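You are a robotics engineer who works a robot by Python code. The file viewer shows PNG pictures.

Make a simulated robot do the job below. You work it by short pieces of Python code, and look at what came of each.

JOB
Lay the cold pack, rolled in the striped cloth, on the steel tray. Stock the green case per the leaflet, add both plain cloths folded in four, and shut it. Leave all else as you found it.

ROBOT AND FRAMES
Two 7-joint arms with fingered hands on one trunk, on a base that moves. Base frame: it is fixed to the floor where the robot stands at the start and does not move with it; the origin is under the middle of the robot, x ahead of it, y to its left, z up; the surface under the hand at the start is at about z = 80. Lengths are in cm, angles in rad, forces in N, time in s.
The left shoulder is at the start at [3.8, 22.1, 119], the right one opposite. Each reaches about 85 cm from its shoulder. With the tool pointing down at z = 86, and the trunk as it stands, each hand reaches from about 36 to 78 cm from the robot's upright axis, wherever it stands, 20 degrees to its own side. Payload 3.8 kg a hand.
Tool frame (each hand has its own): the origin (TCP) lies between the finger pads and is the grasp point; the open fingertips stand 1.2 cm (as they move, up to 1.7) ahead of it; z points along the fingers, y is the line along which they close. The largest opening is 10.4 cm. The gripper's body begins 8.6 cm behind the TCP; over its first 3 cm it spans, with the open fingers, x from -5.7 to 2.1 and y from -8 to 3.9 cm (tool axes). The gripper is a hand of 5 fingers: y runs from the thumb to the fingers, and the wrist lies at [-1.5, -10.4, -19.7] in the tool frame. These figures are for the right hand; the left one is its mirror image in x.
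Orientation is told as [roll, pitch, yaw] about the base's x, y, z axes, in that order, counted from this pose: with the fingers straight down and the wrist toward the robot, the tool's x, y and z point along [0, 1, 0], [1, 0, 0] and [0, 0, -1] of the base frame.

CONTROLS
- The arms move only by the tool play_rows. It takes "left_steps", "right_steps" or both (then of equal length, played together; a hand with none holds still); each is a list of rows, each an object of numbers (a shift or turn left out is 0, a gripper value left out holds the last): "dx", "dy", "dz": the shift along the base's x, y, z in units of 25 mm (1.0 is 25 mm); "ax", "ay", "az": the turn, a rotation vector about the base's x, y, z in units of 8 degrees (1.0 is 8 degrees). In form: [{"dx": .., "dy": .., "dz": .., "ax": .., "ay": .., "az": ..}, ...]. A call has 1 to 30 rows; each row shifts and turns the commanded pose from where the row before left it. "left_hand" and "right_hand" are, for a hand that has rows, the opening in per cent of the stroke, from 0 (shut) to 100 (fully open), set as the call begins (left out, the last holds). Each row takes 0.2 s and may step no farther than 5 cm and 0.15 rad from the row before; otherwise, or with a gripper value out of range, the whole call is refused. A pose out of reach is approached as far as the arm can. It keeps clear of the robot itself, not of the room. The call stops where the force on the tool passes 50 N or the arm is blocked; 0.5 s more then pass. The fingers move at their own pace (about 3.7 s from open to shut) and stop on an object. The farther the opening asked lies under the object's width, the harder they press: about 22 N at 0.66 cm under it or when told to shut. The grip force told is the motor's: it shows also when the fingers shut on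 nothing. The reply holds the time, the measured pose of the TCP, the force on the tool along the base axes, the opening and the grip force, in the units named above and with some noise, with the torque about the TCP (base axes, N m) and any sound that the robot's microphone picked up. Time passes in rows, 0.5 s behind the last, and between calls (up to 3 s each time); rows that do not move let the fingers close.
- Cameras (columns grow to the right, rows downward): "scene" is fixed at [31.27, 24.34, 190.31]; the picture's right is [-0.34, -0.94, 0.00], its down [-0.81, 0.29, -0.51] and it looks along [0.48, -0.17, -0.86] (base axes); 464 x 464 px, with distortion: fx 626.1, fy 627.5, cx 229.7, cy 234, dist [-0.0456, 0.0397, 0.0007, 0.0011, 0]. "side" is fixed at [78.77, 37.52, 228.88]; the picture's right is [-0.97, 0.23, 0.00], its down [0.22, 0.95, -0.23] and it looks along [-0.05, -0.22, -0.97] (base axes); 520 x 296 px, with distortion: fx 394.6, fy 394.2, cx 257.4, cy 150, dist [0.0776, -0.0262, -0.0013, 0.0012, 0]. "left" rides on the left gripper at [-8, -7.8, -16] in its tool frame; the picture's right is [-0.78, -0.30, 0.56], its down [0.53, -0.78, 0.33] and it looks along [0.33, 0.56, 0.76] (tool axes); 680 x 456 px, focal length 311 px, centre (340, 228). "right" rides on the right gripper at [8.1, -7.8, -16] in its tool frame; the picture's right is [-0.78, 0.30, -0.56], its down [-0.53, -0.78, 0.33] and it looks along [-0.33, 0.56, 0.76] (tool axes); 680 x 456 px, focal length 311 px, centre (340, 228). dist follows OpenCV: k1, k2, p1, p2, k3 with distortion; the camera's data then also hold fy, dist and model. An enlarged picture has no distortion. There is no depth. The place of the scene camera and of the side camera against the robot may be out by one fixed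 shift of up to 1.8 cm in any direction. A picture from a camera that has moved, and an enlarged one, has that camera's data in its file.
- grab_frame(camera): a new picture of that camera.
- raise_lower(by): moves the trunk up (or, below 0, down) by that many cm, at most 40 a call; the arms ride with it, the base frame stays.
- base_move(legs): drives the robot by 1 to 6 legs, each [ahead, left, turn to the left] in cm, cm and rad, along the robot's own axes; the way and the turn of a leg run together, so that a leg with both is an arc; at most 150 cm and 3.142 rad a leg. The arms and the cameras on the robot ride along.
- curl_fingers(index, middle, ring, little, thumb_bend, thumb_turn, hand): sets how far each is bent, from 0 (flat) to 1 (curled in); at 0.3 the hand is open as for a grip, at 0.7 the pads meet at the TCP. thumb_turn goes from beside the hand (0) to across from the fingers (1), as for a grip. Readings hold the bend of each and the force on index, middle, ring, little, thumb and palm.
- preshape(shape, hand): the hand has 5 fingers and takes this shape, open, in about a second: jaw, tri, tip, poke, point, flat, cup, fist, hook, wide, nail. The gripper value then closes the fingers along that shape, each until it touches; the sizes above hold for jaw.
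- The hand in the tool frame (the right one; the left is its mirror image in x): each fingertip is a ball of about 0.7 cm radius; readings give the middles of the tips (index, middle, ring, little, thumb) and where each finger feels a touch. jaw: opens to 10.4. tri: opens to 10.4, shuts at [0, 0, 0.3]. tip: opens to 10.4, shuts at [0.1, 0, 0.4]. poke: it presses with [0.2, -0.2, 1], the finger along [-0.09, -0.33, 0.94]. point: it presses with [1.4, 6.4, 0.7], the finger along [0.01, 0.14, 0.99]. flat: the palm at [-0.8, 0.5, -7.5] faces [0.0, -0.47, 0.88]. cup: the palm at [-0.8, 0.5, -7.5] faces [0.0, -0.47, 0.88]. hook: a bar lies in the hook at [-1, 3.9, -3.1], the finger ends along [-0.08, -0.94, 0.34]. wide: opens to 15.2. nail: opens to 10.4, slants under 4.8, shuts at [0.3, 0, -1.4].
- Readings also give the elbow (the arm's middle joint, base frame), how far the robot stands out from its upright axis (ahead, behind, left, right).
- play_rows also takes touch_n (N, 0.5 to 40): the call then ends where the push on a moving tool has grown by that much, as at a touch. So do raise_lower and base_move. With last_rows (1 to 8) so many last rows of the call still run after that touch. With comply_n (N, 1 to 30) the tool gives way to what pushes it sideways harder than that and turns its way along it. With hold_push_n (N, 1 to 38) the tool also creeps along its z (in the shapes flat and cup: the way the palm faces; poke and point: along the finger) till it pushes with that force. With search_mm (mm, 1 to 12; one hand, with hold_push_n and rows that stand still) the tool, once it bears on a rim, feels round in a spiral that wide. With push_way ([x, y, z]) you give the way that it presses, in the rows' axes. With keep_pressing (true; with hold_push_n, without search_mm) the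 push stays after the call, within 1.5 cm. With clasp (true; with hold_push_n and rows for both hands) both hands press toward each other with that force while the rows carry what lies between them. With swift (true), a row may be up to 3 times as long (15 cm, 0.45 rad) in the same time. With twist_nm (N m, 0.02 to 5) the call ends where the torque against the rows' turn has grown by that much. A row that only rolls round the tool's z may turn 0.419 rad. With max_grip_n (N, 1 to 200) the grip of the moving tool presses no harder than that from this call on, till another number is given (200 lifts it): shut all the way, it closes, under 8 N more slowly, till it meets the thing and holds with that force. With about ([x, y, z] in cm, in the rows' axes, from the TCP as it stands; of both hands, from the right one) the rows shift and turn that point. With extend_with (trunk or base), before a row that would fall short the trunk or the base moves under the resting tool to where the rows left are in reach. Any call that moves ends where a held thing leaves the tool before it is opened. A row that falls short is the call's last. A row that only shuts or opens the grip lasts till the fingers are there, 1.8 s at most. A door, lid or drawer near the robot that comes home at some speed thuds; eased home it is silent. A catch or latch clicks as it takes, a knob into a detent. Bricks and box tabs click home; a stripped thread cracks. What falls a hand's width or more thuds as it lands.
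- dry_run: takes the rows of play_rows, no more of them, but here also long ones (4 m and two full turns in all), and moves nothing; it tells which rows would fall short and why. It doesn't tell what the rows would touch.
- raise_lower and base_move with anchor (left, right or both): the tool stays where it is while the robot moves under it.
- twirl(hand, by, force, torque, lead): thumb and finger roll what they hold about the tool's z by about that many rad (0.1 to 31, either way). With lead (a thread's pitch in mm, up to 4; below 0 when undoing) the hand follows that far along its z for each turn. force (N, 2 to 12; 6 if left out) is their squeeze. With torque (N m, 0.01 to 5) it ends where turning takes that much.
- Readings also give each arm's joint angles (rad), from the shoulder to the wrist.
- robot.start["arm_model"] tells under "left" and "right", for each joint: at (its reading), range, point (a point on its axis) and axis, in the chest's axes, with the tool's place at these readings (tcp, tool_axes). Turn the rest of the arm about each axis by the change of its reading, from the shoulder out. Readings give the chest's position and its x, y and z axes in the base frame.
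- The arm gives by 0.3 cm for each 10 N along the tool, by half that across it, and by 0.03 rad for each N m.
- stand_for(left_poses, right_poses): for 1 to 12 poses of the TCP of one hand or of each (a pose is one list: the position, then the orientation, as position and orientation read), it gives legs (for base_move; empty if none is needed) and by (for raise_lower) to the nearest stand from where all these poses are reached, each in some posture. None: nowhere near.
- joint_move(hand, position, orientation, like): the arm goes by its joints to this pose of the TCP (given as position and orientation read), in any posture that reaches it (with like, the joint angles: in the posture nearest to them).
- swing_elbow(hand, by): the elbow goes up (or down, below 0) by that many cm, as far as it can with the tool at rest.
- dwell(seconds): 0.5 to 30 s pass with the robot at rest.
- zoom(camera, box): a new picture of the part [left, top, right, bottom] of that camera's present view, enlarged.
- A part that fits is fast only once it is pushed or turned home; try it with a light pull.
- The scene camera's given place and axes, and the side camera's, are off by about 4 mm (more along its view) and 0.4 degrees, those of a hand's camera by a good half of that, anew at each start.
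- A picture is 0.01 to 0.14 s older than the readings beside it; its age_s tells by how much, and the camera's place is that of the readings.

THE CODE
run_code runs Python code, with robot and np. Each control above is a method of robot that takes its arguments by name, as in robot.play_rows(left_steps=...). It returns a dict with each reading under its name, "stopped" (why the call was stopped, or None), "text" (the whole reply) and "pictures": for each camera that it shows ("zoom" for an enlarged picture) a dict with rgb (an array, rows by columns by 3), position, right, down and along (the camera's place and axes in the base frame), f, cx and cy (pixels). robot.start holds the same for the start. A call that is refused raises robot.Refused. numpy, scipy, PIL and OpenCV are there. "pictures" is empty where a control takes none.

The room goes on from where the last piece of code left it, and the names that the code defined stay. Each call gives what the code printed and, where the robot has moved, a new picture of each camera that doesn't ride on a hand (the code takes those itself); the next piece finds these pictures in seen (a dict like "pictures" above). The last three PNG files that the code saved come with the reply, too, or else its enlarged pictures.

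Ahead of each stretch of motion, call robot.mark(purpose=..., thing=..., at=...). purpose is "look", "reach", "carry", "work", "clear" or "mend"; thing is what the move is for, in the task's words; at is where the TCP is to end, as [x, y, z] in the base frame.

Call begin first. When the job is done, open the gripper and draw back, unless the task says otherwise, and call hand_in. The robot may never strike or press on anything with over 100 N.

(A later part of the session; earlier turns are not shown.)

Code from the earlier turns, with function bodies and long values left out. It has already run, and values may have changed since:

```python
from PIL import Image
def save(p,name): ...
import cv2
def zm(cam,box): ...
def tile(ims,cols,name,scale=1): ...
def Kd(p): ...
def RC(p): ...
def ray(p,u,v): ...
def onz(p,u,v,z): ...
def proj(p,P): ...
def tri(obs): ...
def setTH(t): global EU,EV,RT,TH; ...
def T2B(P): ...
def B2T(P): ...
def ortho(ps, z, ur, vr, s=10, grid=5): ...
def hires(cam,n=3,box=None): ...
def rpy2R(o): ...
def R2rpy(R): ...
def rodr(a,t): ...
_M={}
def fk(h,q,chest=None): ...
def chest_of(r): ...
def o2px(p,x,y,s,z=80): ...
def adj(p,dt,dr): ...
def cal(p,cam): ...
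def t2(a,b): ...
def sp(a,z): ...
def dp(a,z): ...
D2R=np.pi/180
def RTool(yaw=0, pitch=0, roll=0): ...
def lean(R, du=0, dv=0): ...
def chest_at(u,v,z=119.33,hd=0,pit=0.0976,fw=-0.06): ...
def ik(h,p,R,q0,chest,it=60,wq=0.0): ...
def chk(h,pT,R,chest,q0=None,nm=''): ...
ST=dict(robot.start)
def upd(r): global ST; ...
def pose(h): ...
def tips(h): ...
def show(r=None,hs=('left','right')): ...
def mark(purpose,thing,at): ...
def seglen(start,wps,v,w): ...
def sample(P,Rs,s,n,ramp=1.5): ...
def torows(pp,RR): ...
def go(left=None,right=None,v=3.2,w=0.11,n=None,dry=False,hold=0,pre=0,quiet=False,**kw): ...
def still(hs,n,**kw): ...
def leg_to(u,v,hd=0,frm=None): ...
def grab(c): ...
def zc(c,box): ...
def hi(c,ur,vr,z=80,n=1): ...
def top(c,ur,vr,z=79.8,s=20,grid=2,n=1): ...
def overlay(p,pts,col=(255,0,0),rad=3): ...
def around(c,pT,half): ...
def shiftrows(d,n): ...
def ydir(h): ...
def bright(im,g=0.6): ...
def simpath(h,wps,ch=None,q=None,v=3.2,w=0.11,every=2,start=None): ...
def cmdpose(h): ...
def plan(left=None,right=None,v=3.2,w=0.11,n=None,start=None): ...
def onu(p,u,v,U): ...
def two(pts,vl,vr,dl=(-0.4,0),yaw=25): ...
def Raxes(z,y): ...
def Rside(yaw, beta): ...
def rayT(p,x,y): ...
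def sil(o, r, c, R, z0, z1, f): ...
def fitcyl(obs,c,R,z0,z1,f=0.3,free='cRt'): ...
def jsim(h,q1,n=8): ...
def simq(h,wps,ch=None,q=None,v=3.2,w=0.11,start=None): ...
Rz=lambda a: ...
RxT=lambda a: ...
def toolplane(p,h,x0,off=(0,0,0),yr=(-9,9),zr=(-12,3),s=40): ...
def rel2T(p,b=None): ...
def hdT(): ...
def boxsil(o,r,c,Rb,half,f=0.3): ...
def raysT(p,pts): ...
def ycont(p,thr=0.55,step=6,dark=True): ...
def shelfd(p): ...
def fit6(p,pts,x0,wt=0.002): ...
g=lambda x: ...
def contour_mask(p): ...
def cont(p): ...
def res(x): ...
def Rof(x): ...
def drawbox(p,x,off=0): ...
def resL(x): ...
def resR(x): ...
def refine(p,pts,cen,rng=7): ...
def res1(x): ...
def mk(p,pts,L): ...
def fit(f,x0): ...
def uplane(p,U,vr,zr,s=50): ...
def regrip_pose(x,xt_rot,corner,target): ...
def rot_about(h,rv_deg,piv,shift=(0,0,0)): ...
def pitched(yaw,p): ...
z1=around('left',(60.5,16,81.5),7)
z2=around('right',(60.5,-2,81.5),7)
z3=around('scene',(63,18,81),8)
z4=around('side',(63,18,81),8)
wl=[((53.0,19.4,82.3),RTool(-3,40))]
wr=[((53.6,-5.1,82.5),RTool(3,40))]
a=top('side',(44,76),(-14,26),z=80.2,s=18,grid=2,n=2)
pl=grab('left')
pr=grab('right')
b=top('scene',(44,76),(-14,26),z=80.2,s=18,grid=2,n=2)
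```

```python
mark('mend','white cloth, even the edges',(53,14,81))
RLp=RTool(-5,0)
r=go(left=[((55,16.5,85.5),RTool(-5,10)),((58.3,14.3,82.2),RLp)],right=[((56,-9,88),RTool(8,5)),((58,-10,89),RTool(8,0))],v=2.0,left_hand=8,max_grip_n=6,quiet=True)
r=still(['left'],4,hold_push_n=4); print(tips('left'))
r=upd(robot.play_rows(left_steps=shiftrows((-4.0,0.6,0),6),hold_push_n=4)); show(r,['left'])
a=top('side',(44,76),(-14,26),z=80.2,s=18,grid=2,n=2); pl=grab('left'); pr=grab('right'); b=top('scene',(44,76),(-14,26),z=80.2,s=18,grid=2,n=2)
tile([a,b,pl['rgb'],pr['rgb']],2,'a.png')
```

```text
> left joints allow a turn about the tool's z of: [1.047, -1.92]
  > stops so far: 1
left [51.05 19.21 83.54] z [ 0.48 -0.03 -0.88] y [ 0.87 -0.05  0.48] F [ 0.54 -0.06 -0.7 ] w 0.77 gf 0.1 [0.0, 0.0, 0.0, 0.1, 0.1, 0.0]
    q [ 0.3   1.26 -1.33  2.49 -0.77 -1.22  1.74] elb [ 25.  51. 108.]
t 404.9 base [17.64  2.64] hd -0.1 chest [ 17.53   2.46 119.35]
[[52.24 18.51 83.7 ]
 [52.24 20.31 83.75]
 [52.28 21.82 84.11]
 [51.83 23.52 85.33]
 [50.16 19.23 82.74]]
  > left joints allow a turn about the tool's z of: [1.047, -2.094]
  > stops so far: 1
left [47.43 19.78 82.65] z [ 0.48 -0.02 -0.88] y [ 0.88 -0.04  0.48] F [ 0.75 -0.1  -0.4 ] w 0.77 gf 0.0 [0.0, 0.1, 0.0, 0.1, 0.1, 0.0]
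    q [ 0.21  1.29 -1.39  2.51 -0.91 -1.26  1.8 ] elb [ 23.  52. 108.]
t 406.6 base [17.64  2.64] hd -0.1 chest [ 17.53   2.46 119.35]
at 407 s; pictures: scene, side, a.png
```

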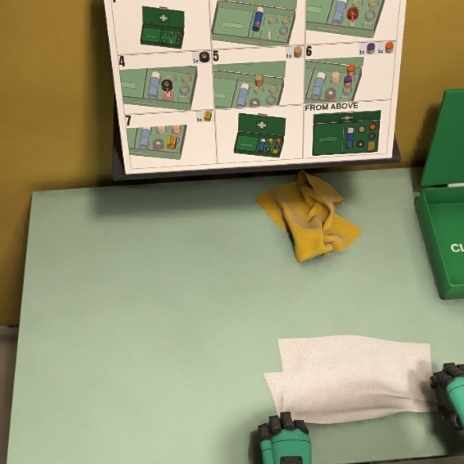

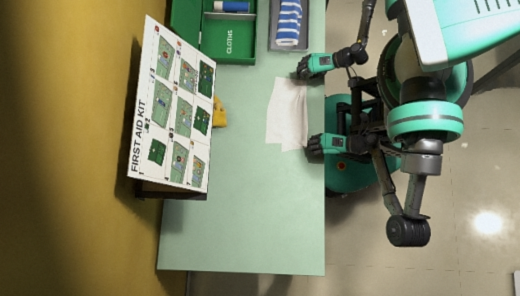

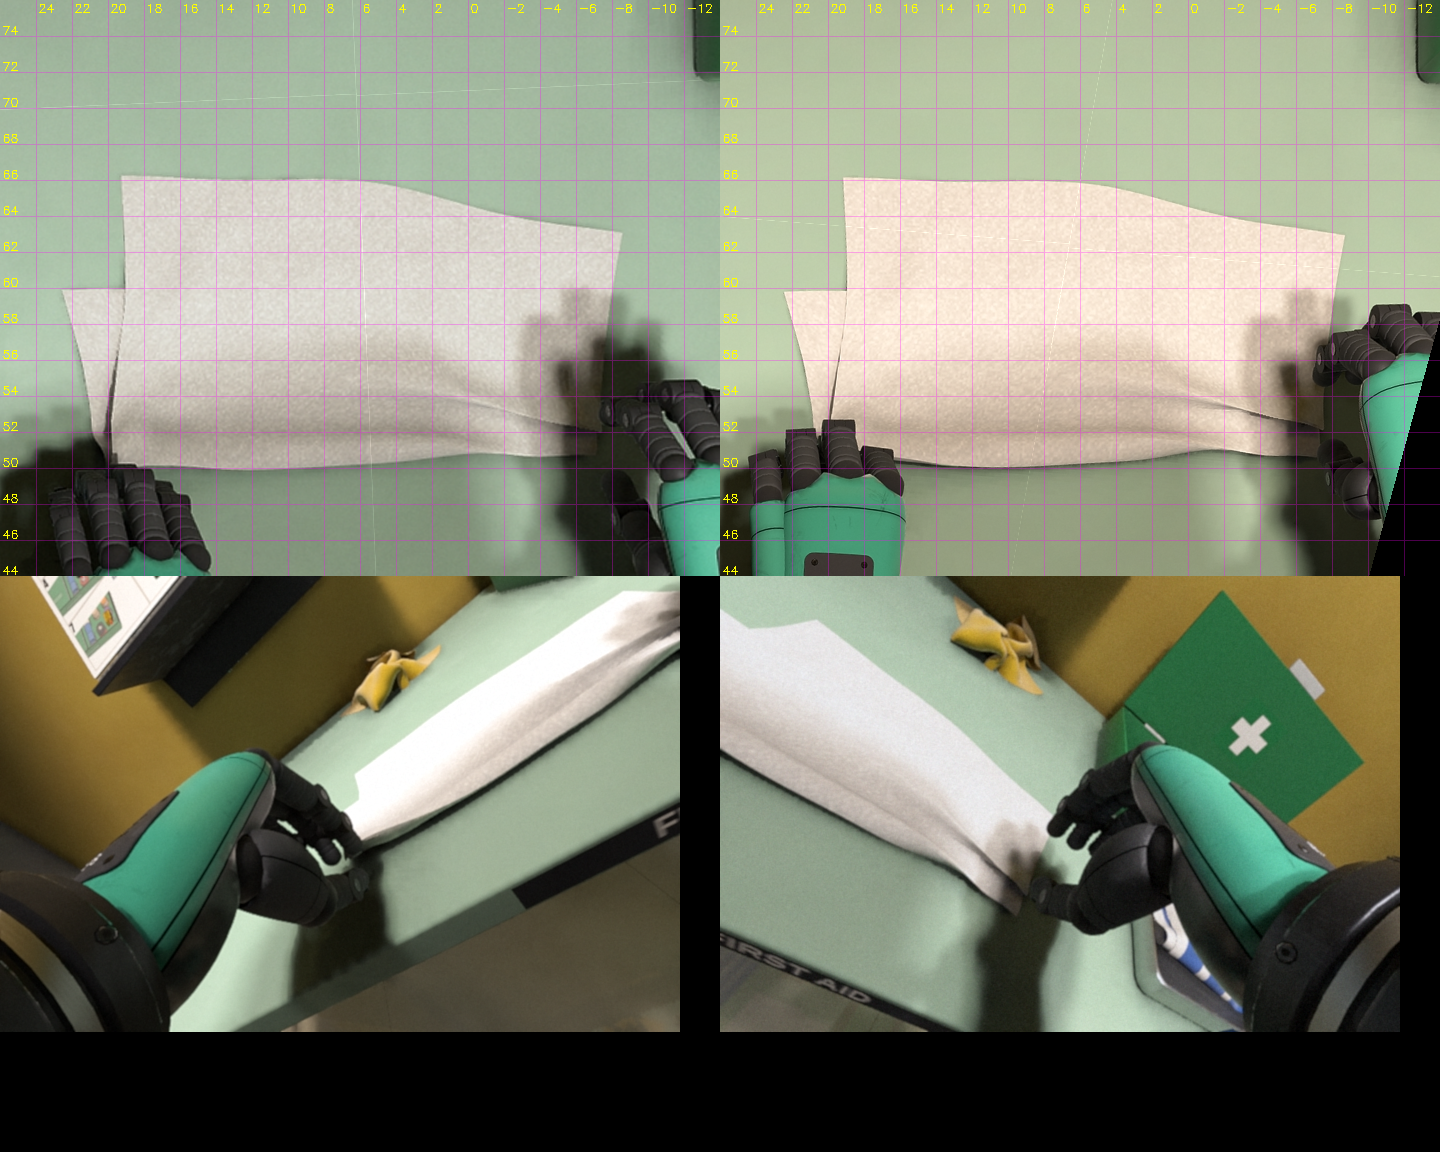

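```python
_go=go
def go(*a,**k):
    r=_go(*a,**k)
    if not k.get('dry') and 'out of reach' in r['text']:
        print([l for l in r['text'].split('\n') if 'out of reach' in l]); raise RuntimeError('fell short')
    return r
r=upd(robot.base_move(legs=[leg_to(8,4,0)],anchor='both')); show(r)
wl=[((50,18.5,85.2),RTool(-5,20)),((56,15.2,85),RTool(-5,5)),((58.3,14.3,82.0),RLp)]; wr=[((54,-9,88),RTool(8,10)),((56,-11,89),RTool(8,0))]
r=go(left=wl,right=wr,v=2.2,dry=True)
```

```text
> stops so far: 1
left [47.4  19.66 82.68] z [ 0.48 -0.02 -0.88] y [ 0.87 -0.05  0.48] F [ 0.48  0.13 -0.8 ] w 0.77 gf 0.1 [0.0, 0.0, 0.0, 0.1, 0.0, 0.0]
    q [ 0.39  1.14 -1.23  2.34 -0.6  -1.13  1.65] elb [ 17.  51. 105.]
right [51.34 -5.89 85.9 ] z [ 0.34  0.02 -0.94] y [0.94 0.06 0.34] F [-0.07 -0.12 -0.2 ] w 2.74 gf 0.1 [0.0, 0.1, 0.0, 0.0, 0.0, 0.0]
    q [ 0.47  0.83 -1.04  2.29 -0.19 -1.27  1.23] elb [ 21. -38. 100.]
t 409.3 base [8.02 3.94] hd -0.3 chest [  7.79   3.74 119.38]
9 rows; ['every row is in reach']
at 409 s; pictures: scene, side
```

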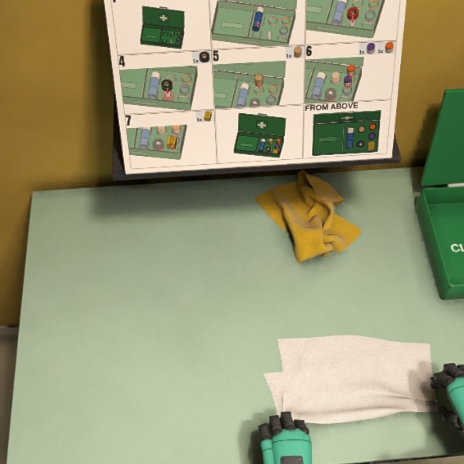

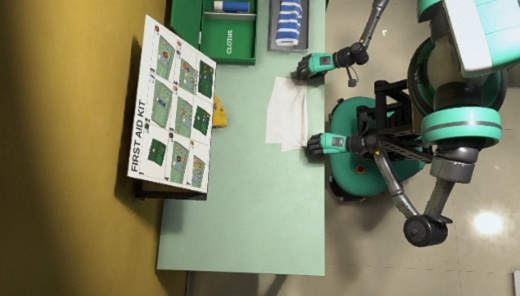

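```python
r=go(left=wl,right=wr,v=2.2,quiet=True)
r=still(['left'],4,hold_push_n=4); print(tips('left'))
if B2T(ST['left_contact_force'])[2]<2: r=still(['left'],3,hold_push_n=4)
r=upd(robot.play_rows(left_steps=shiftrows((-4.0,0.6,0),6),hold_push_n=4)); show(r,['left'])
a=top('side',(44,76),(-14,26),z=80.2,s=18,grid=2,n=2); pl=grab('left'); pr=grab('right'); b=top('scene',(44,76),(-14,26),z=80.2,s=18,grid=2,n=2)
tile([a,b,pl['rgb'],pr['rgb']],2,'a.png')
```

```text
> left joints allow a turn about the tool's z of: [3.491, -1.222]
  > stops so far: 1
left [58.28 14.33 81.34] z [-0.  0. -1.] y [ 1.   -0.09 -0.  ] F [0.82 0.02 0.  ] w 0.77 gf 0.0 [0.0, 0.0, 0.0, 0.1, 0.1, 0.0]
    q [ 0.82  0.73 -1.12  1.88  0.42 -1.21  1.01] elb [ 28.  43. 102.]
t 412.7 base [8.03 3.93] hd -0.3 chest [  7.76   3.76 119.42]
[[59.38 13.59 80.89]
 [59.59 15.33 80.95]
 [59.75 16.88 81.31]
 [60.02 18.54 82.64]
 [57.12 14.41 81.07]]
  > left joints allow a turn about the tool's z of: [3.491, -1.222]
  > stops so far: 1
left [58.3  14.35 81.01] z [ 0.  0. -1.] y [ 1.   -0.09  0.  ] F [0.48 0.13 2.7 ] w 0.77 gf 0.1 [0.1, 0.1, 0.1, 0.0, 0.0, 0.0]
    q [ 0.82  0.72 -1.13  1.87  0.41 -1.2   1.01] elb [ 28.  43. 102.]
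t 413.6 base [8.03 3.93] hd -0.3 chest [  7.74   3.76 119.42]
  > left joints allow a turn about the tool's z of: [3.84, -1.047]
  > stops so far: 1
left [54.32 14.85 81.01] z [ 0. -0. -1.] y [ 1.   -0.09  0.  ] F [ 1.51 -0.2   4.5 ] w 0.92 gf 0.1 [0.0, 0.0, 0.0, 0.0, 0.0, 0.0]
    q [ 0.75  0.81 -1.13  2.02  0.36 -1.24  1.08] elb [ 26.  45. 102.]
t 415.2 base [8.03 3.93] hd -0.3 chest [  7.69   3.76 119.41]
at 415 s; pictures: scene, side, a.png
```

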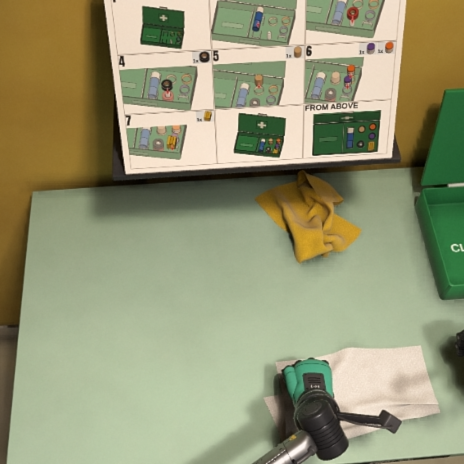

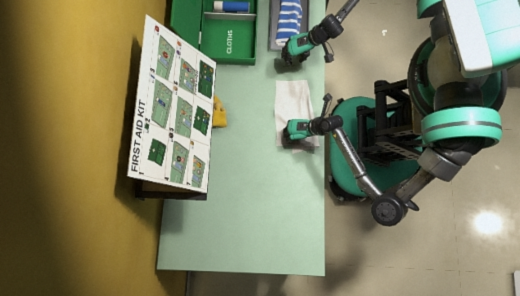

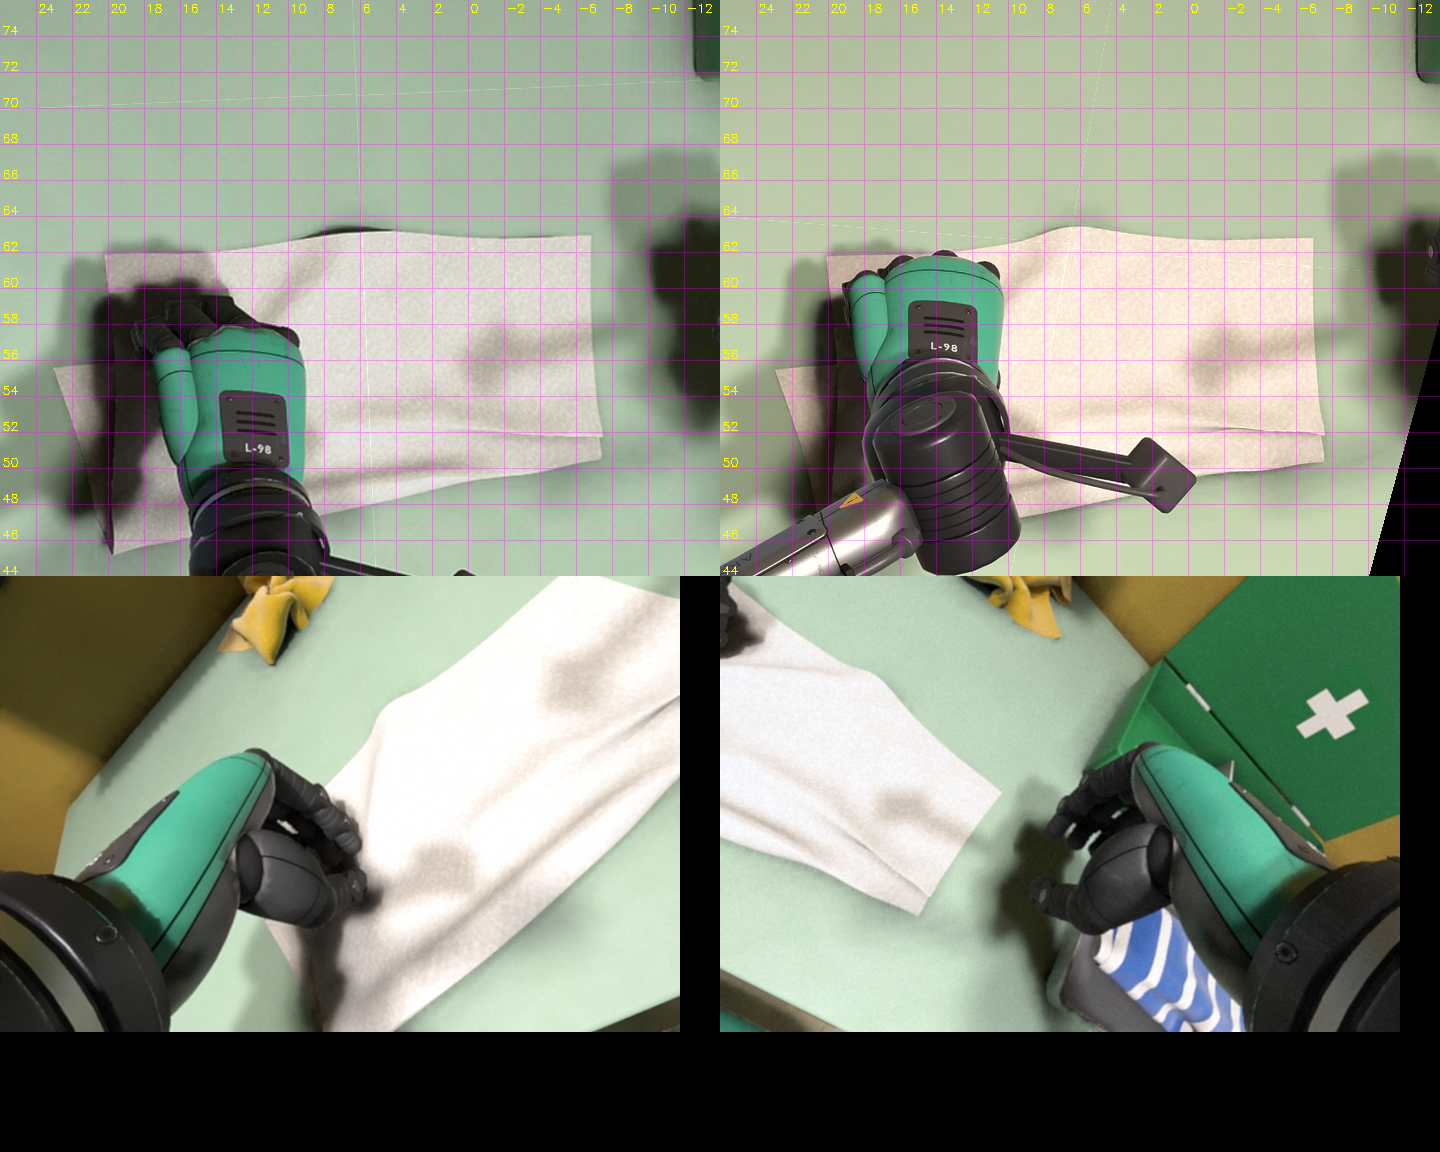

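```python
z1=around('right',(57,-6,80.5),8); z2=around('scene',(57,-4,80.5),8); z3=around('left',(57,-5,80.5),8)
tile([np.asarray(x['rgb']).astype(np.uint8) for x in (z1,z2,z3)],2,'a.png')
PLp=pose('left')[0][:2].copy(); PRp=np.array([56.0,1.0]); M0=(PLp+PRp)/2
def rotpath(alphas,mids,yl=-5,yr=85,zl=81.0,zr=81.2):
    wl=[];wr=[]
    for a,m in zip(alphas,mids):
        c,s=np.cos(a*D2R),np.sin(a*D2R); Rm=np.array([[c,-s],[s,c]])
        wl.append((np.r_[np.array(m)+Rm@(PLp-M0),zl],RTool(yl+a))); wr.append((np.r_[np.array(m)+Rm@(PRp-M0),zr],RTool(yr+a)))
    return wl,wr
al=[-8,-25,-45,-65,-85,-95,-96]; mids=[(57.5,7.3),(60.5,6.3),(62,5.3),(62,4.5),(61,4),(59,4),(53.6,4)]
wl,wr=rotpath(al,mids)
w0=[((56,-4,86),RTool(60)),((56,1,82),RTool(85))]
Q,E,dq,PP=simq('right',w0+wr); print(Q[len(Q)//3],Q[-1],E,dq)
Q,E,dq,PP=simq('left',wl); print(Q[len(Q)//2],Q[-1],E,dq, Q[:,3].min())
```

```text
[ 0.89  0.72 -1.01  1.76  1.23 -1.04 -0.34] [ 0.56  0.35 -1.15  2.02 -0.06 -1.74  1.32] 3.18889964972707e-06 0.170032058120953
[ 1.11  0.45 -1.18  1.14  1.41 -0.9  -0.58] [ 1.12  0.31 -1.17  1.05  1.63 -1.22 -1.24] 5.216564255010457e-05 0.3065186602752098 0.47248031170160265
at 415 s; pictures: a.png
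```

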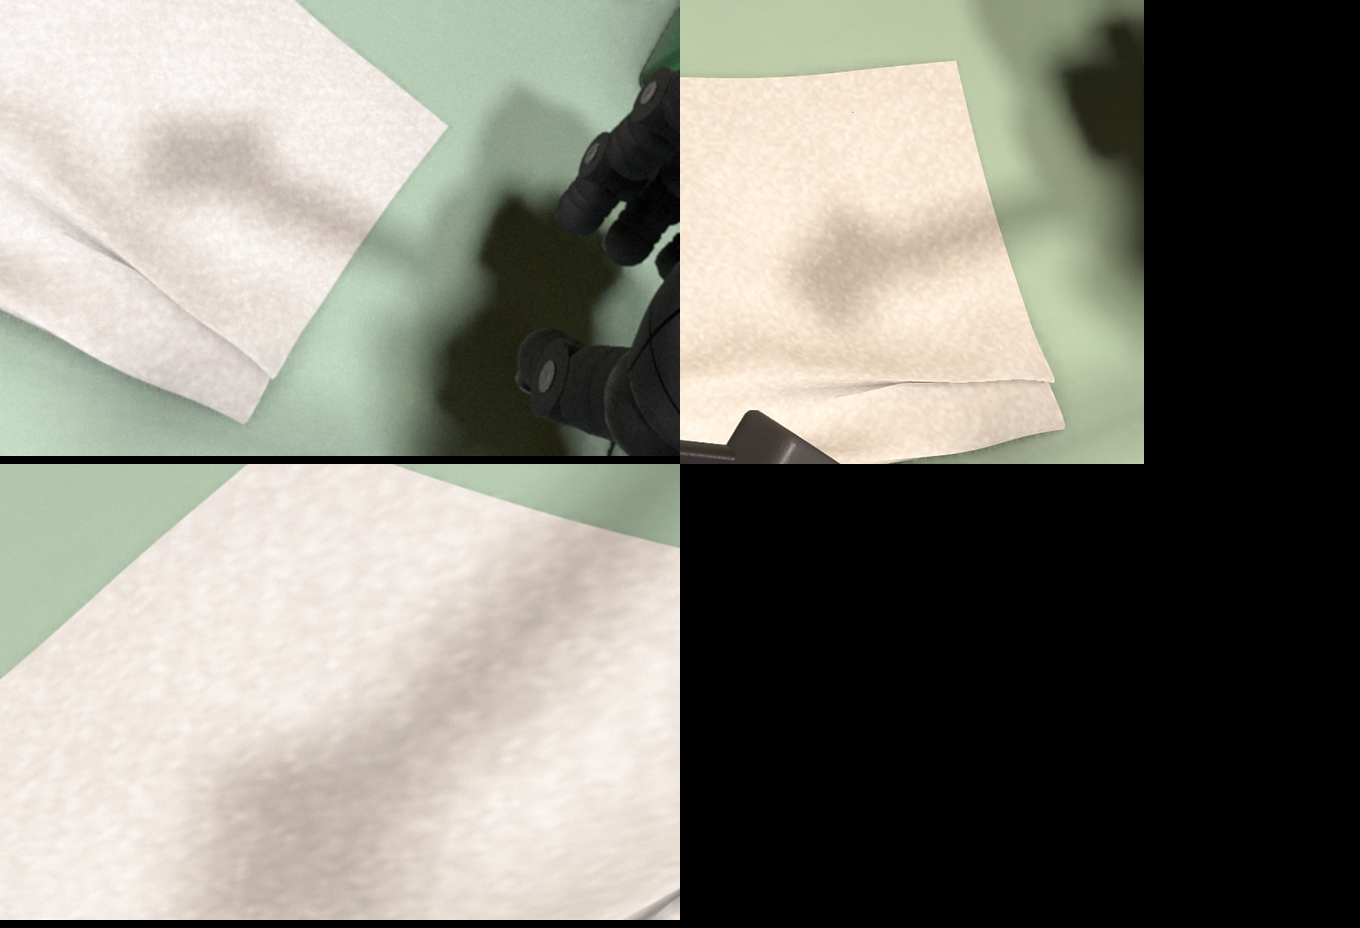

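```python
def enh(im,sig=4):
    f=cv2.GaussianBlur(im.astype(np.float32).mean(2),(0,0),sig); m=f>np.percentile(f,60); lo,hi_=np.percentile(f[m],[1,99.5]); lo=lo-(hi_-lo)*0.3
    return np.dstack([np.clip((f-lo)/(hi_-lo)*255,0,255)]*3).astype(np.uint8)
def avg(c,ur,vr,z,s,k=4): return np.mean([top(c,ur,vr,z=z,s=s,grid=0,n=2).astype(np.float32) for _ in range(k)],0)
a=avg('scene',(44,68),(-12,24),80.3,22); b=avg('right',(44,68),(-12,24),80.4,22); c=avg('left',(44,68),(-12,24),80.3,22); d=avg('side',(44,68),(-12,24),80.3,22)
tile([enh(x) for x in (a,b,c,d)],2,'a.png')
```

```text
at 415 s; pictures: a.png
```

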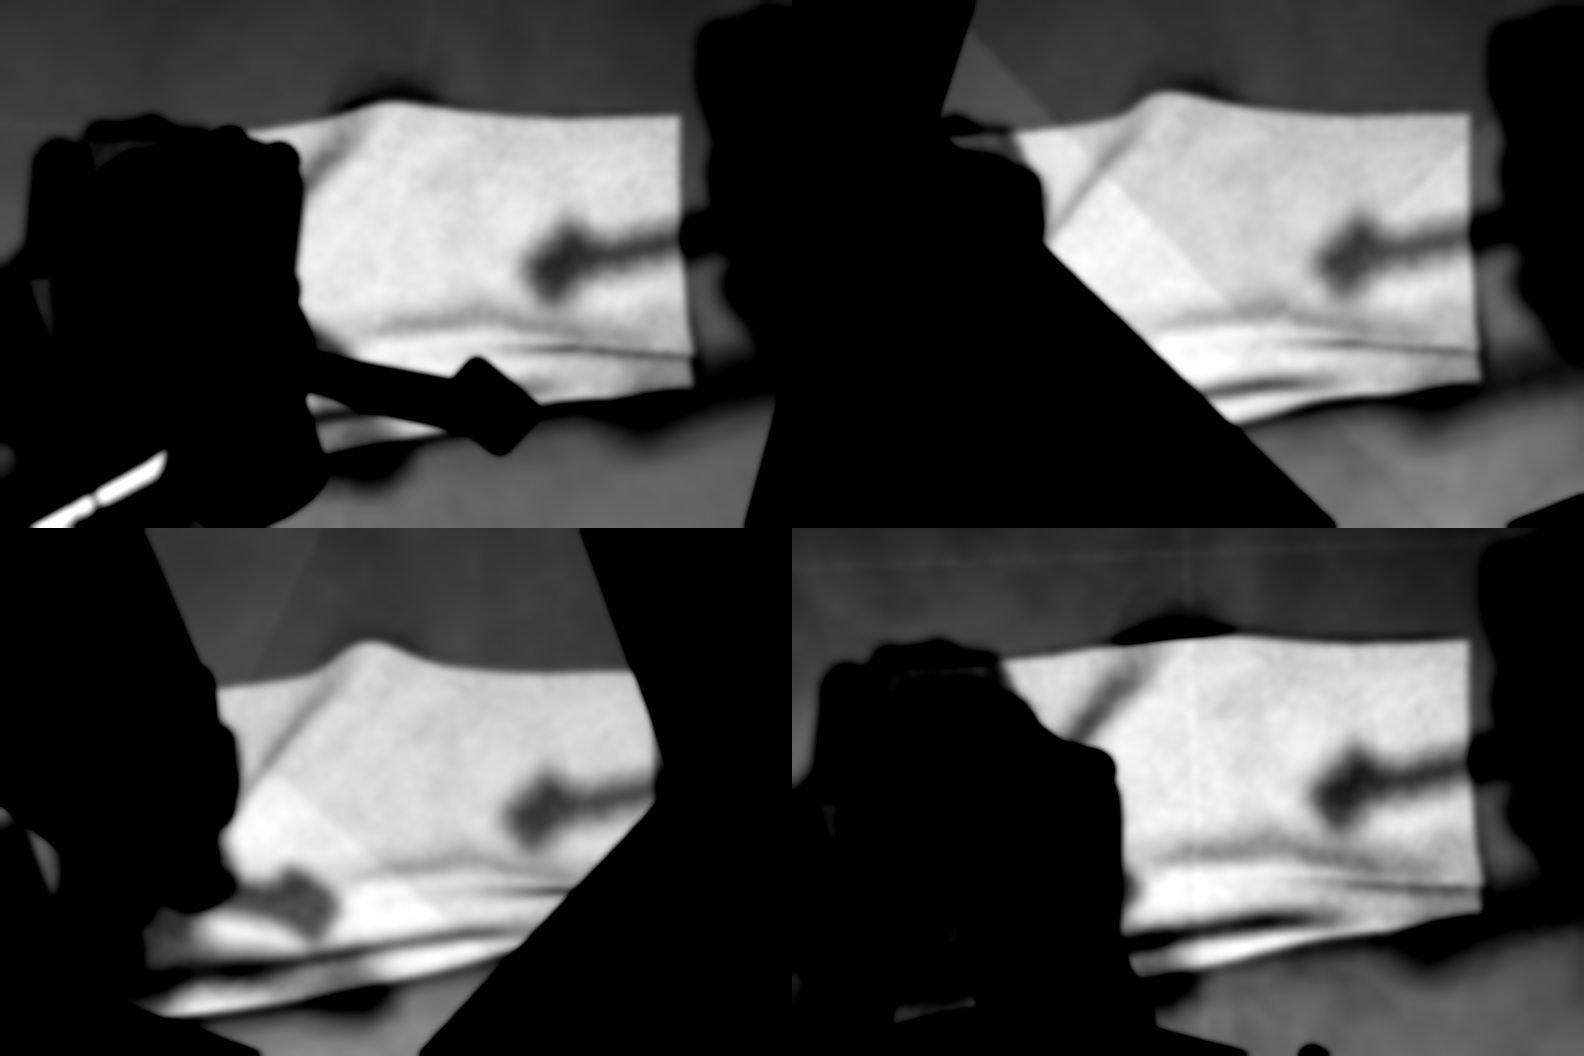

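```python
mark('work','white cloth, turn it for the second fold',(47,4,81))
w0=[((56,-5,86),RTool(55)),((56,0.5,83.2),RTool(82)),((56,1,81.7),RTool(85))]
r=go(right=w0,right_hand=8,w=0.135,quiet=True)
r=still(['left','right'],4,hold_push_n=4)
al=[-8,-25,-45,-65,-85,-94]; mids=[(57.3,7.3),(59.6,6.5),(60.5,5.8),(60.2,5),(58.8,4.5),(56.5,4.5)]
PLp=pose('left')[0][:2].copy(); PRp=pose('right')[0][:2].copy(); M0=(PLp+PRp)/2
zl=cmdpose('left')[0][2]; zr=cmdpose('right')[0][2]
wl,wr=rotpath(al,mids,zl=zl,zr=zr)
r=go(left=wl,right=wr,v=1.6,w=0.085,dry=True)
r=go(left=wl,right=wr,v=1.6,w=0.085,hold_push_n=4)
a=top('side',(38,76),(-14,26),z=80.2,s=18,grid=2,n=2); pl=grab('left'); pr=grab('right'); b=top('scene',(38,76),(-14,26),z=80.2,s=18,grid=2,n=2)
tile([a,b,pl['rgb'],pr['rgb']],2,'a.png')
```

```text
> left joints allow a turn about the tool's z of: [3.84, -1.047]
  > right joints allow a turn about the tool's z of: [2.618, -2.269]
  > stops so far: 1
left [54.23 14.94 80.95] z [ 0.  0. -1.] y [ 1.   -0.09  0.  ] F [0.74 0.31 3.4 ] w 0.58 gf 0.5 [0.0, 0.0, 0.0, 0.0, 0.0, 0.0]
    q [ 0.75  0.81 -1.13  2.02  0.36 -1.24  1.08] elb [ 26.  45. 102.]
right [56.08  0.99 81.13] z [ 0. -0. -1.] y [ 0.08  1.   -0.  ] F [-0.04 -0.22  2.5 ] w 0.7 gf 0.0 [0.1, 0.0, 0.0, 0.0, 0.0, 0.1]
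    q [ 0.93  0.54 -1.07  1.5   1.39 -1.1  -0.8 ] elb [ 32. -31. 102.]
t 419.1 base [8.03 3.93] hd -0.3 chest [  7.69   3.76 119.39]
22 rows; ['every row is in reach']
  > left joints allow a turn about the tool's z of: [0.349, -3.316]
  > right joints allow a turn about the tool's z of: [0.698, -4.363]
  > stops so far: 1
left [63.61  4.94 80.97] z [ 0. -0. -1.] y [-0.15 -0.99  0.  ] F [1.44 0.4  4.9 ] w 0.49 gf 0.1 [0.1, 0.1, 0.0, 0.0, 0.0, 0.0]
    q [ 1.15  0.23 -1.11  0.86  1.61 -1.25 -1.31] elb [ 38.  30. 106.]
right [49.51  4.07 81.16] z [ 0.  0. -1.] y [ 0.99 -0.16  0.  ] F [ 1.11 -0.63  4.5 ] w 0.88 gf 0.0 [0.0, 0.1, 0.0, 0.0, 0.0, 0.0]
    q [ 0.54  0.31 -1.06  1.95 -0.07 -1.66  1.21] elb [ 25. -25.  94.]
t 424.0 base [8.03 3.93] hd -0.3 chest [  7.68   3.77 119.39]
at 424 s; pictures: scene, side, a.png
```

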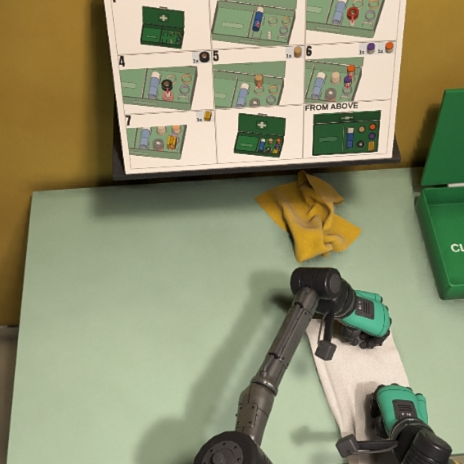

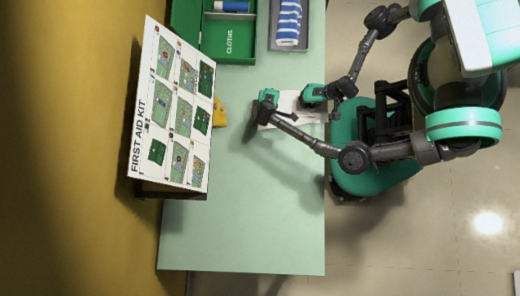

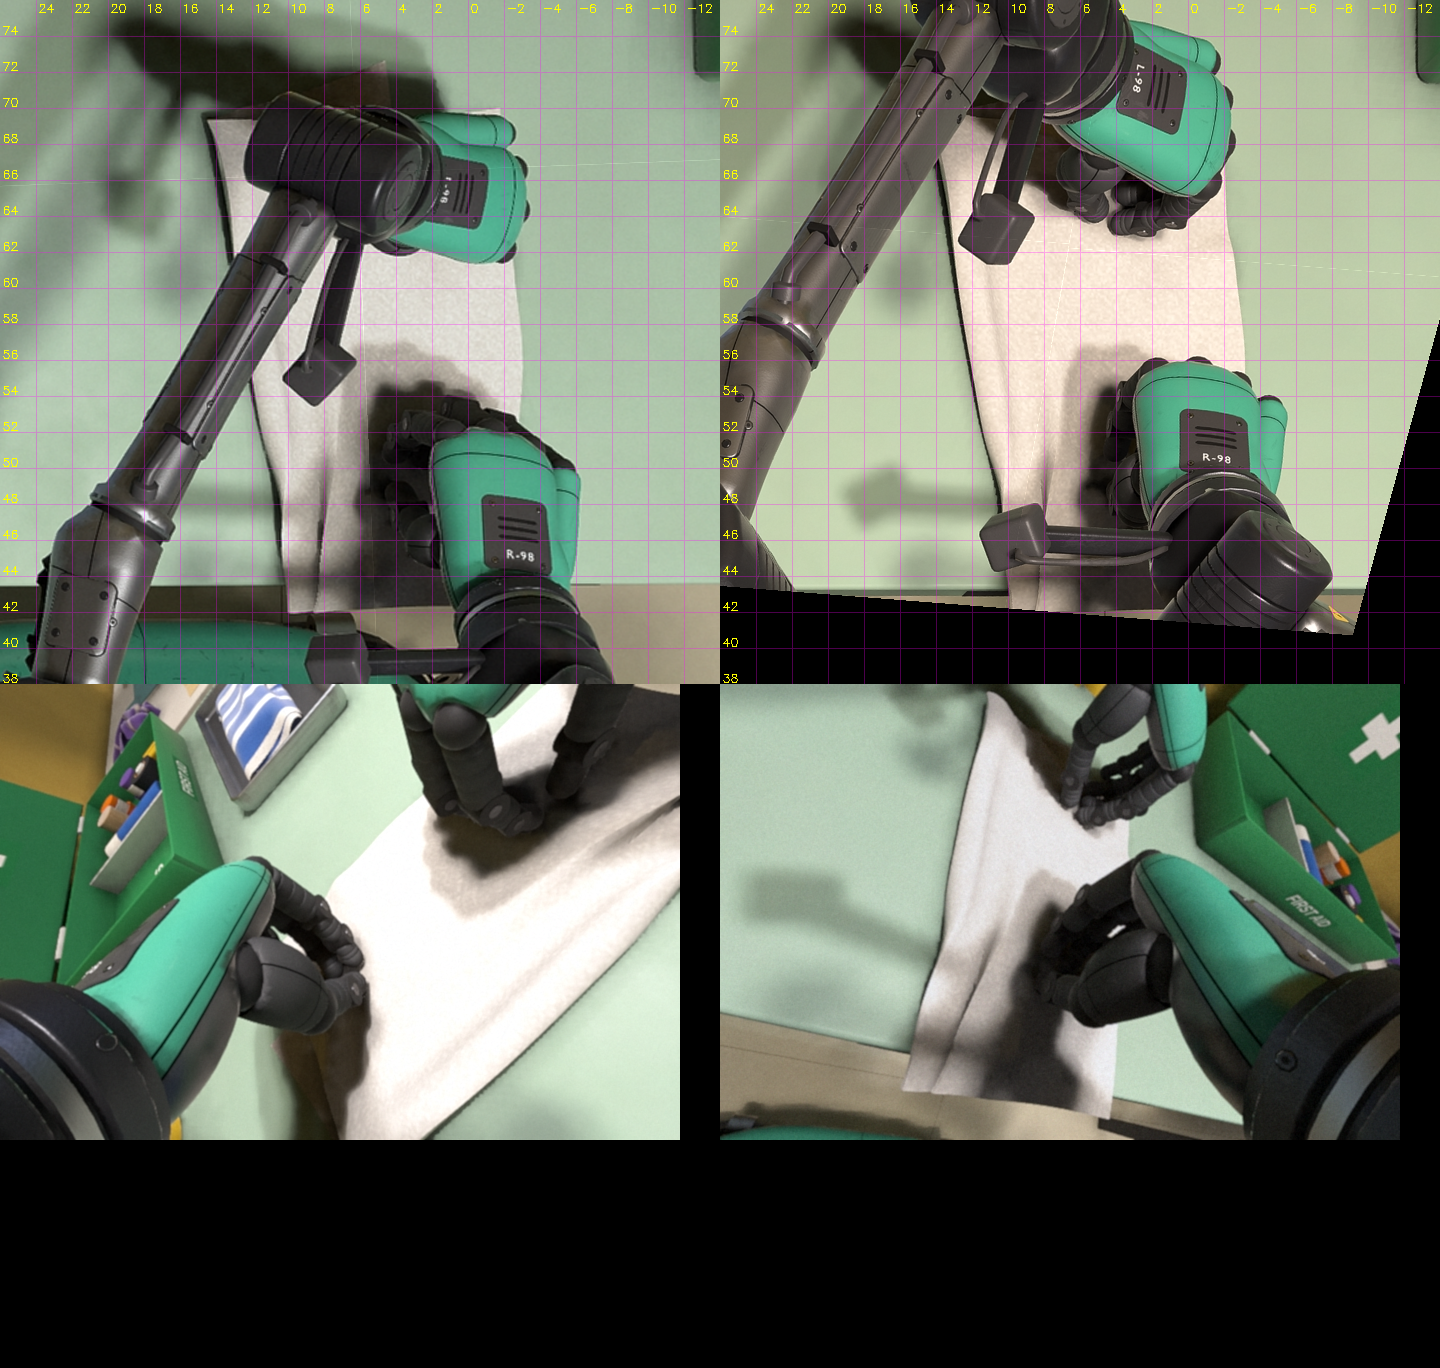

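```python
rows=shiftrows((-3.3,0.3,0),5)
r=upd(robot.play_rows(left_steps=rows,right_steps=rows,hold_push_n=4)); show(r)
a=top('side',(34,72),(-14,26),z=80.2,s=18,grid=2,n=2); pr=grab('right'); pl=grab('left')
tile([a,pr['rgb'],pl['rgb']],3,'a.png')
# edge-grip postures
for ub in (3,0,-3):
    ch=chest_at(ub,4.5)
    for yw in (25,32):
        chk('left',(41.6,8.8,80.2),RTool(-yw,84),ch,np.array([0.3,1.1,-1.3,2.1,-1.0,-1.15,1.9]),'ub %d yw %d'%(ub,yw))
        chk('right',(41.6,-0.5,80.2),RTool(yw,84),ch,np.array([0.3,0.8,-1.3,2.1,-1.0,-1.15,1.7]),'ub %d yw %d'%(ub,yw))
print(_M['left'][5])
```

```text
> left joints allow a turn about the tool's z of: [0.698, -3.142]
  > right joints allow a turn about the tool's z of: [0.698, -4.538]
  > stops so far: 1
left [60.28  5.23 80.97] z [ 0. -0. -1.] y [-0.15 -0.99  0.  ] F [1.55 0.02 4.5 ] w 0.49 gf 0.6 [0.0, 0.0, 0.1, 0.0, 0.1, 0.0]
    q [ 1.07  0.35 -1.11  1.11  1.58 -1.23 -1.19] elb [ 36.  33. 104.]
right [46.22  4.48 81.13] z [ 0.  0. -1.] y [ 0.99 -0.16  0.  ] F [0.51 0.04 3.8 ] w 1.04 gf 0.0 [0.0, 0.0, 0.1, 0.1, 0.0, 0.1]
    q [ 0.48  0.32 -1.1   2.03 -0.13 -1.71  1.24] elb [ 24. -25.  93.]
t 425.5 base [8.03 3.93] hd -0.3 chest [  7.69   3.76 119.39]
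ub 3 yw 25 left [41.6  8.8 80.2] err 0.0 0.00 q [ 0.45  0.62 -1.6   1.44 -1.98 -1.47  2.52] margin 0.48 j7 elb [16. 41. 95.] wr [23. 19. 72.]
ub 3 yw 25 right [41.6 -0.5 80.2] err 0.0 0.00 q [ 0.45  0.63 -1.59  1.45 -1.99 -1.47  2.53] margin 0.47 j7 elb [ 16. -32.  95.] wr [ 23. -11.  72.]
ub 3 yw 32 left [41.6  8.8 80.2] err 0.0 0.00 q [ 0.54  0.65 -1.69  1.43 -2.   -1.46  2.63] margin 0.37 j7 elb [17. 42. 96.] wr [25. 21. 72.]
ub 3 yw 32 right [41.6 -0.5 80.2] err 0.0 0.00 q [ 0.54  0.67 -1.69  1.44 -2.   -1.47  2.64] margin 0.36 j7 elb [ 17. -33.  96.] wr [ 25. -13.  72.]
ub 0 yw 25 left [41.6  8.8 80.2] err 0.0 0.00 q [ 0.51  0.59 -1.6   1.38 -1.95 -1.45  2.57] margin 0.44 j7 elb [14. 40. 95.] wr [23. 19. 72.]
ub 0 yw 25 right [41.6 -0.5 80.2] err 0.0 0.00 q [ 0.51  0.6  -1.6   1.39 -1.95 -1.45  2.58] margin 0.43 j7 elb [ 14. -32.  95.] wr [ 23. -11.  72.]
ub 0 yw 32 left [41.6  8.8 80.2] err 0.0 0.00 q [ 0.6   0.62 -1.69  1.37 -1.97 -1.44  2.68] margin 0.33 j7 elb [16. 41. 96.] wr [25. 21. 72.]
ub 0 yw 32 right [41.6 -0.5 80.2] err 0.0 0.00 q [ 0.6   0.63 -1.69  1.37 -1.97 -1.45  2.69] margin 0.32 j7 elb [ 16. -33.  97.] wr [ 25. -13.  72.]
ub -3 yw 25 left [41.6  8.8 80.2] err 0.0 0.00 q [ 0.56  0.55 -1.6   1.31 -1.91 -1.43  2.61] margin 0.39 j7 elb [13. 39. 95.] wr [23. 19. 72.]
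ub -3 yw 25 right [41.6 -0.5 80.2] err 0.0 0.00 q [ 0.56  0.57 -1.6   1.32 -1.91 -1.43  2.62] margin 0.38 j7 elb [ 13. -31.  96.] wr [ 23. -11.  72.]
ub -3 yw 32 left [41.6  8.8 80.2] err 0.0 0.00 q [ 0.65  0.58 -1.69  1.29 -1.93 -1.43  2.73] margin 0.27 j7 elb [14. 40. 97.] wr [25. 21. 72.]
ub -3 yw 32 right [41.6 -0.5 80.2] err 0.0 0.00 q [ 0.65  0.59 -1.7   1.3  -1.94 -1.43  2.74] margin 0.26 j7 elb [ 14. -32.  97.] wr [ 25. -13.  72.]
[[-1.15  2.97]
 [-0.4   2.57]
 [-2.57  2.57]
 [ 0.03  2.51]
 [-2.86  2.86]
 [-2.01  2.01]
 [-3.    3.  ]]
at 426 s; pictures: scene, side
```

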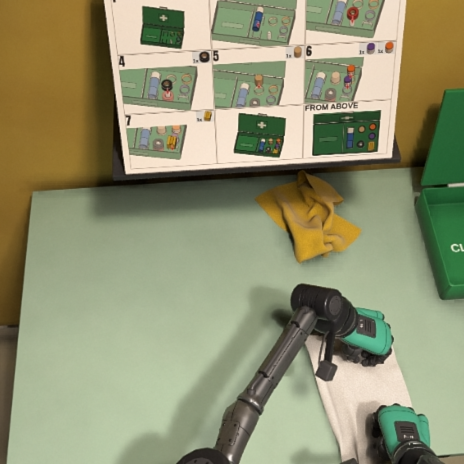

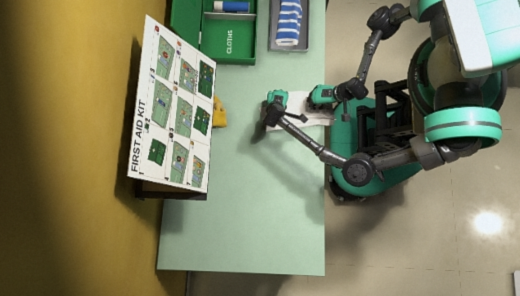

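```python
mark('reach','white cloth, overhanging end',(41.6,4.5,80.2))
r=go(left=[((60,6.5,84),RTool(-94)),((58.5,11,88),RTool(-70,10))],right=[((46.2,4,84),RTool(-8)),((47.5,-1,87),RTool(8,12))],left_hand=55,right_hand=55,v=2.5,w=0.13,quiet=True)
r=upd(robot.base_move(legs=[leg_to(-4,4.5,0)])); show(r)
wl=[((40,12,87),RTool(-38,48)),((34.5,11.3,80.3),RTool(-27,80))]; wr=[((34.5,-2.8,85),RTool(20,48)),((34.5,-2.6,80.3),RTool(27,80))]
for h,w in (('left',wl),('right',wr)):
    Q,E,dq,PP=simq(h,w); print(h,Q[-1],E,dq,PP[-1][3],PP[-1][5])
r=go(left=wl,right=wr,dry=True)
a=top('side',(34,72),(-14,26),z=80.2,s=18,grid=2,n=2); pr=grab('right'); pl=grab('left')
tile([a,np.vstack([pl['rgb'],pr['rgb']])],2,'a.png')
```

```text
> stops so far: 1
left [45.89 11.9  88.18] z [ 0.06 -0.16 -0.99] y [ 0.34 -0.93  0.17] F [ 0.49 -0.28 -0.2 ] w 5.71 gf 0.0 [0.0, 0.1, 0.0, 0.1, 0.1, 0.0]
    q [ 0.91  0.78 -0.97  1.7   1.51 -0.94 -0.61] elb [ 17.  45. 105.]
right [34.88 -0.3  87.07] z [ 0.2   0.03 -0.98] y [0.97 0.13 0.2 ] F [-0.03  0.1   0.2 ] w 5.7 gf 0.0 [0.0, 0.0, 0.0, 0.0, 0.0, 0.1]
    q [ 0.49  0.67 -1.04  2.34 -0.05 -1.46  1.07] elb [ 10. -34.  97.]
t 429.1 base [-4.23  4.35] hd 0.1 chest [ -4.81   4.42 119.4 ]
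left [-0.18  0.45 -0.63  1.53  0.37  1.01 -0.16] 2.1604249641956845e-05 0.2178845730815041 [-5.91 37.63 92.35] [16.26 22.28 73.44]
right [ 0.24  0.71 -1.27  1.53 -2.17 -1.25  2.65] 2.179910160399324e-05 0.24362504918751404 [  3.39 -34.52  95.36] [ 16.26 -13.58  73.44]
15 rows; ['every row is in reach']
at 429 s; pictures: scene, side, a.png
```

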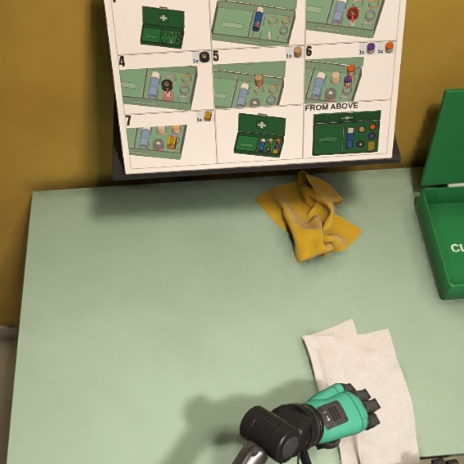

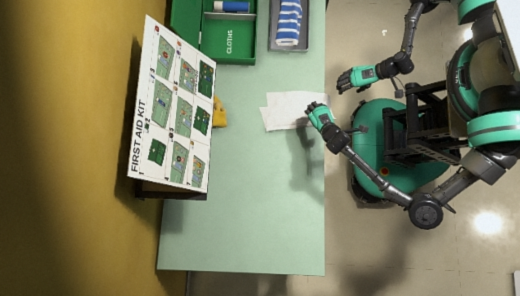

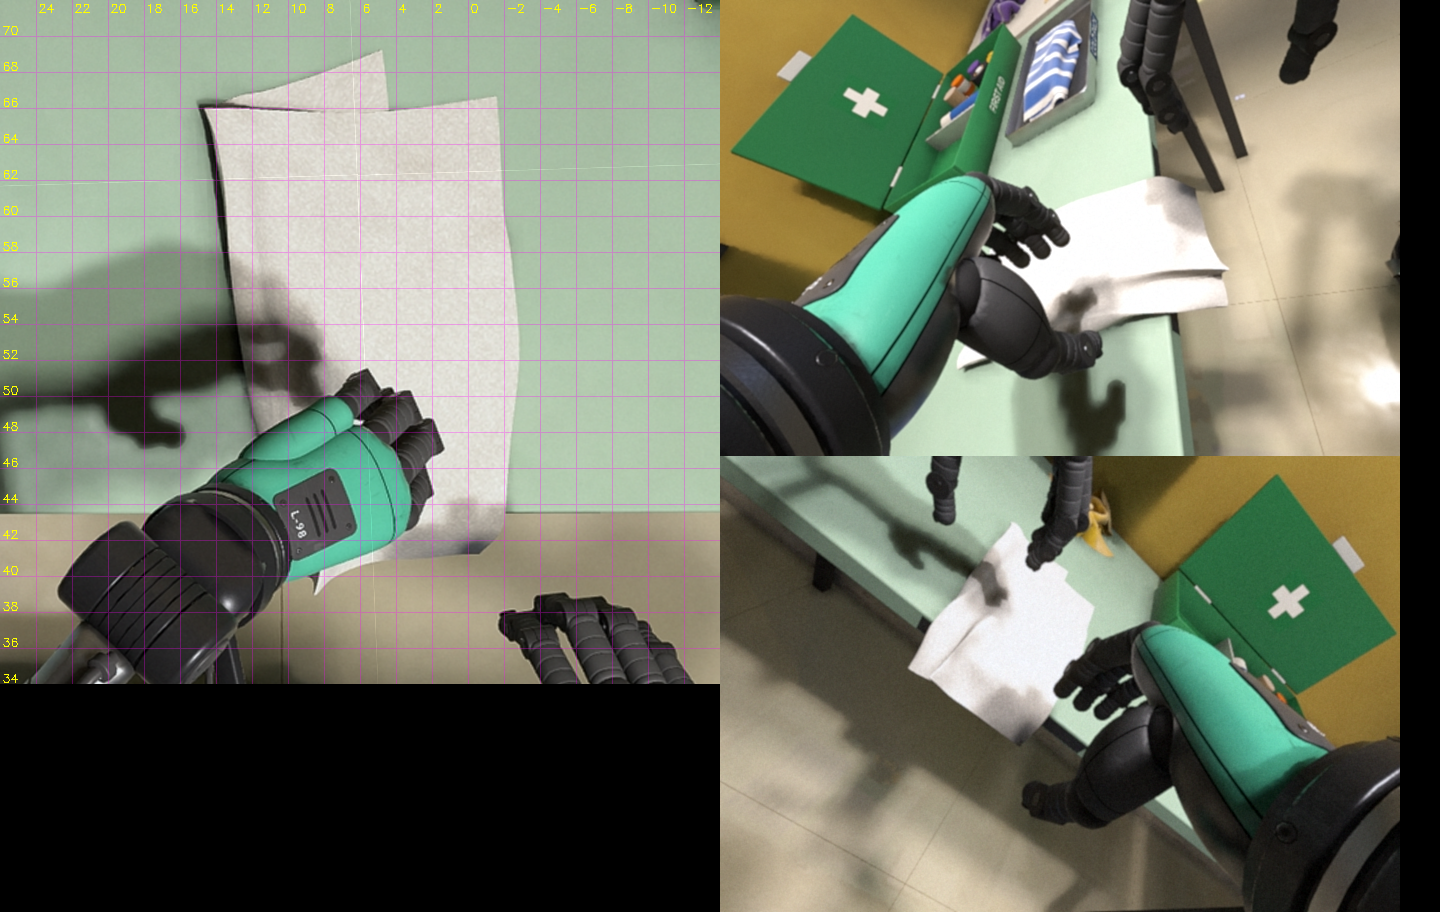

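```python
best=None
for wl in ([((42,14,88),RTool(-25,15)),((36,14,86),RTool(-8,45)),((34.5,12,81.5),RTool(-18,72)),((34.5,11.3,80.3),RTool(-27,80))],
           [((41,14,88),RTool(-35,20)),((36,13,85),RTool(-18,50)),((34.5,11.3,80.3),RTool(-27,80))]):
    Q,E,dq,PP=simq('left',wl); print(Q[-1],E,dq,Q[:,5].max(),PP[-1][3],PP[-1][5])
    if Q[-1][5]<0 and dq<0.45: best=wl
wl=best; wr=[((34.5,-4.5,85.5),RTool(14,40)),((34.2,-3.6,82),RTool(22,66)),((34.5,-3.4,79.6),RTool(27,80))]
r=go(left=wl,right=wr,dry=True)
r=go(left=wl,right=wr,left_hand=62,right_hand=75,w=0.12)
pl=grab('left'); pr=grab('right'); z1=around('left',(41.5,4,79),9); z2=around('right',(41.5,4,79),9)
tile([pl['rgb'],pr['rgb'],g(np.asarray(z1['rgb'])),g(np.asarray(z2['rgb']))],2,'a.png'); print(B2T(pl['position']),B2T(pr['position']))
a=top('side',(30,56),(-12,20),z=79.8,s=24,grid=2,n=2); Image.fromarray(a).save('b.png')
```

```text
[ 0.12  0.67 -1.11  1.53 -2.29 -1.18  2.7 ] 1.6350176004369713e-05 0.2762514903678093 -0.7561878350888944 [ 1.1  42.53 94.52] [16.26 22.27 73.44]
[-0.36 -0.27  0.14  1.53 -0.8   1.15  0.57] 2.3701707846020658e-05 0.4304256346985833 1.1525506286909544 [-10.54  19.17  92.34] [16.26 22.27 73.44]
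21 rows; ['every row is in reach']
  > left joints allow a turn about the tool's z of: [2.793, -0.175]
  > right joints allow a turn about the tool's z of: [0.175, -2.793]
  > stops so far: 1
left [34.68 11.3  80.27] z [ 0.88 -0.45 -0.17] y [ 0.15 -0.08  0.98] F [-0.47 -2.41 -1.8 ] w 6.54 gf 0.0 [0.1, 0.0, 0.1, 0.0, 0.1, 0.0]
    q [ 0.12  0.67 -1.1   1.53 -2.29 -1.18  2.71] elb [ 1. 42. 94.]
right [34.64 -3.45 79.59] z [ 0.88  0.44 -0.18] y [0.16 0.08 0.98] F [-0.24 -0.27  0.  ] w 7.91 gf 0.1 [0.0, 0.0, 0.0, 0.0, 0.1, 0.0]
    q [ 0.27  0.72 -1.32  1.51 -2.14 -1.29  2.66] elb [  4. -35.  96.]
t 433.5 base [-4.19  4.35] hd 0.1 chest [ -4.63   4.38 119.37]
[15.7  12.01 75.32] [15.85 -4.02 74.63]
at 433 s; pictures: scene, side, a.png, b.png
```

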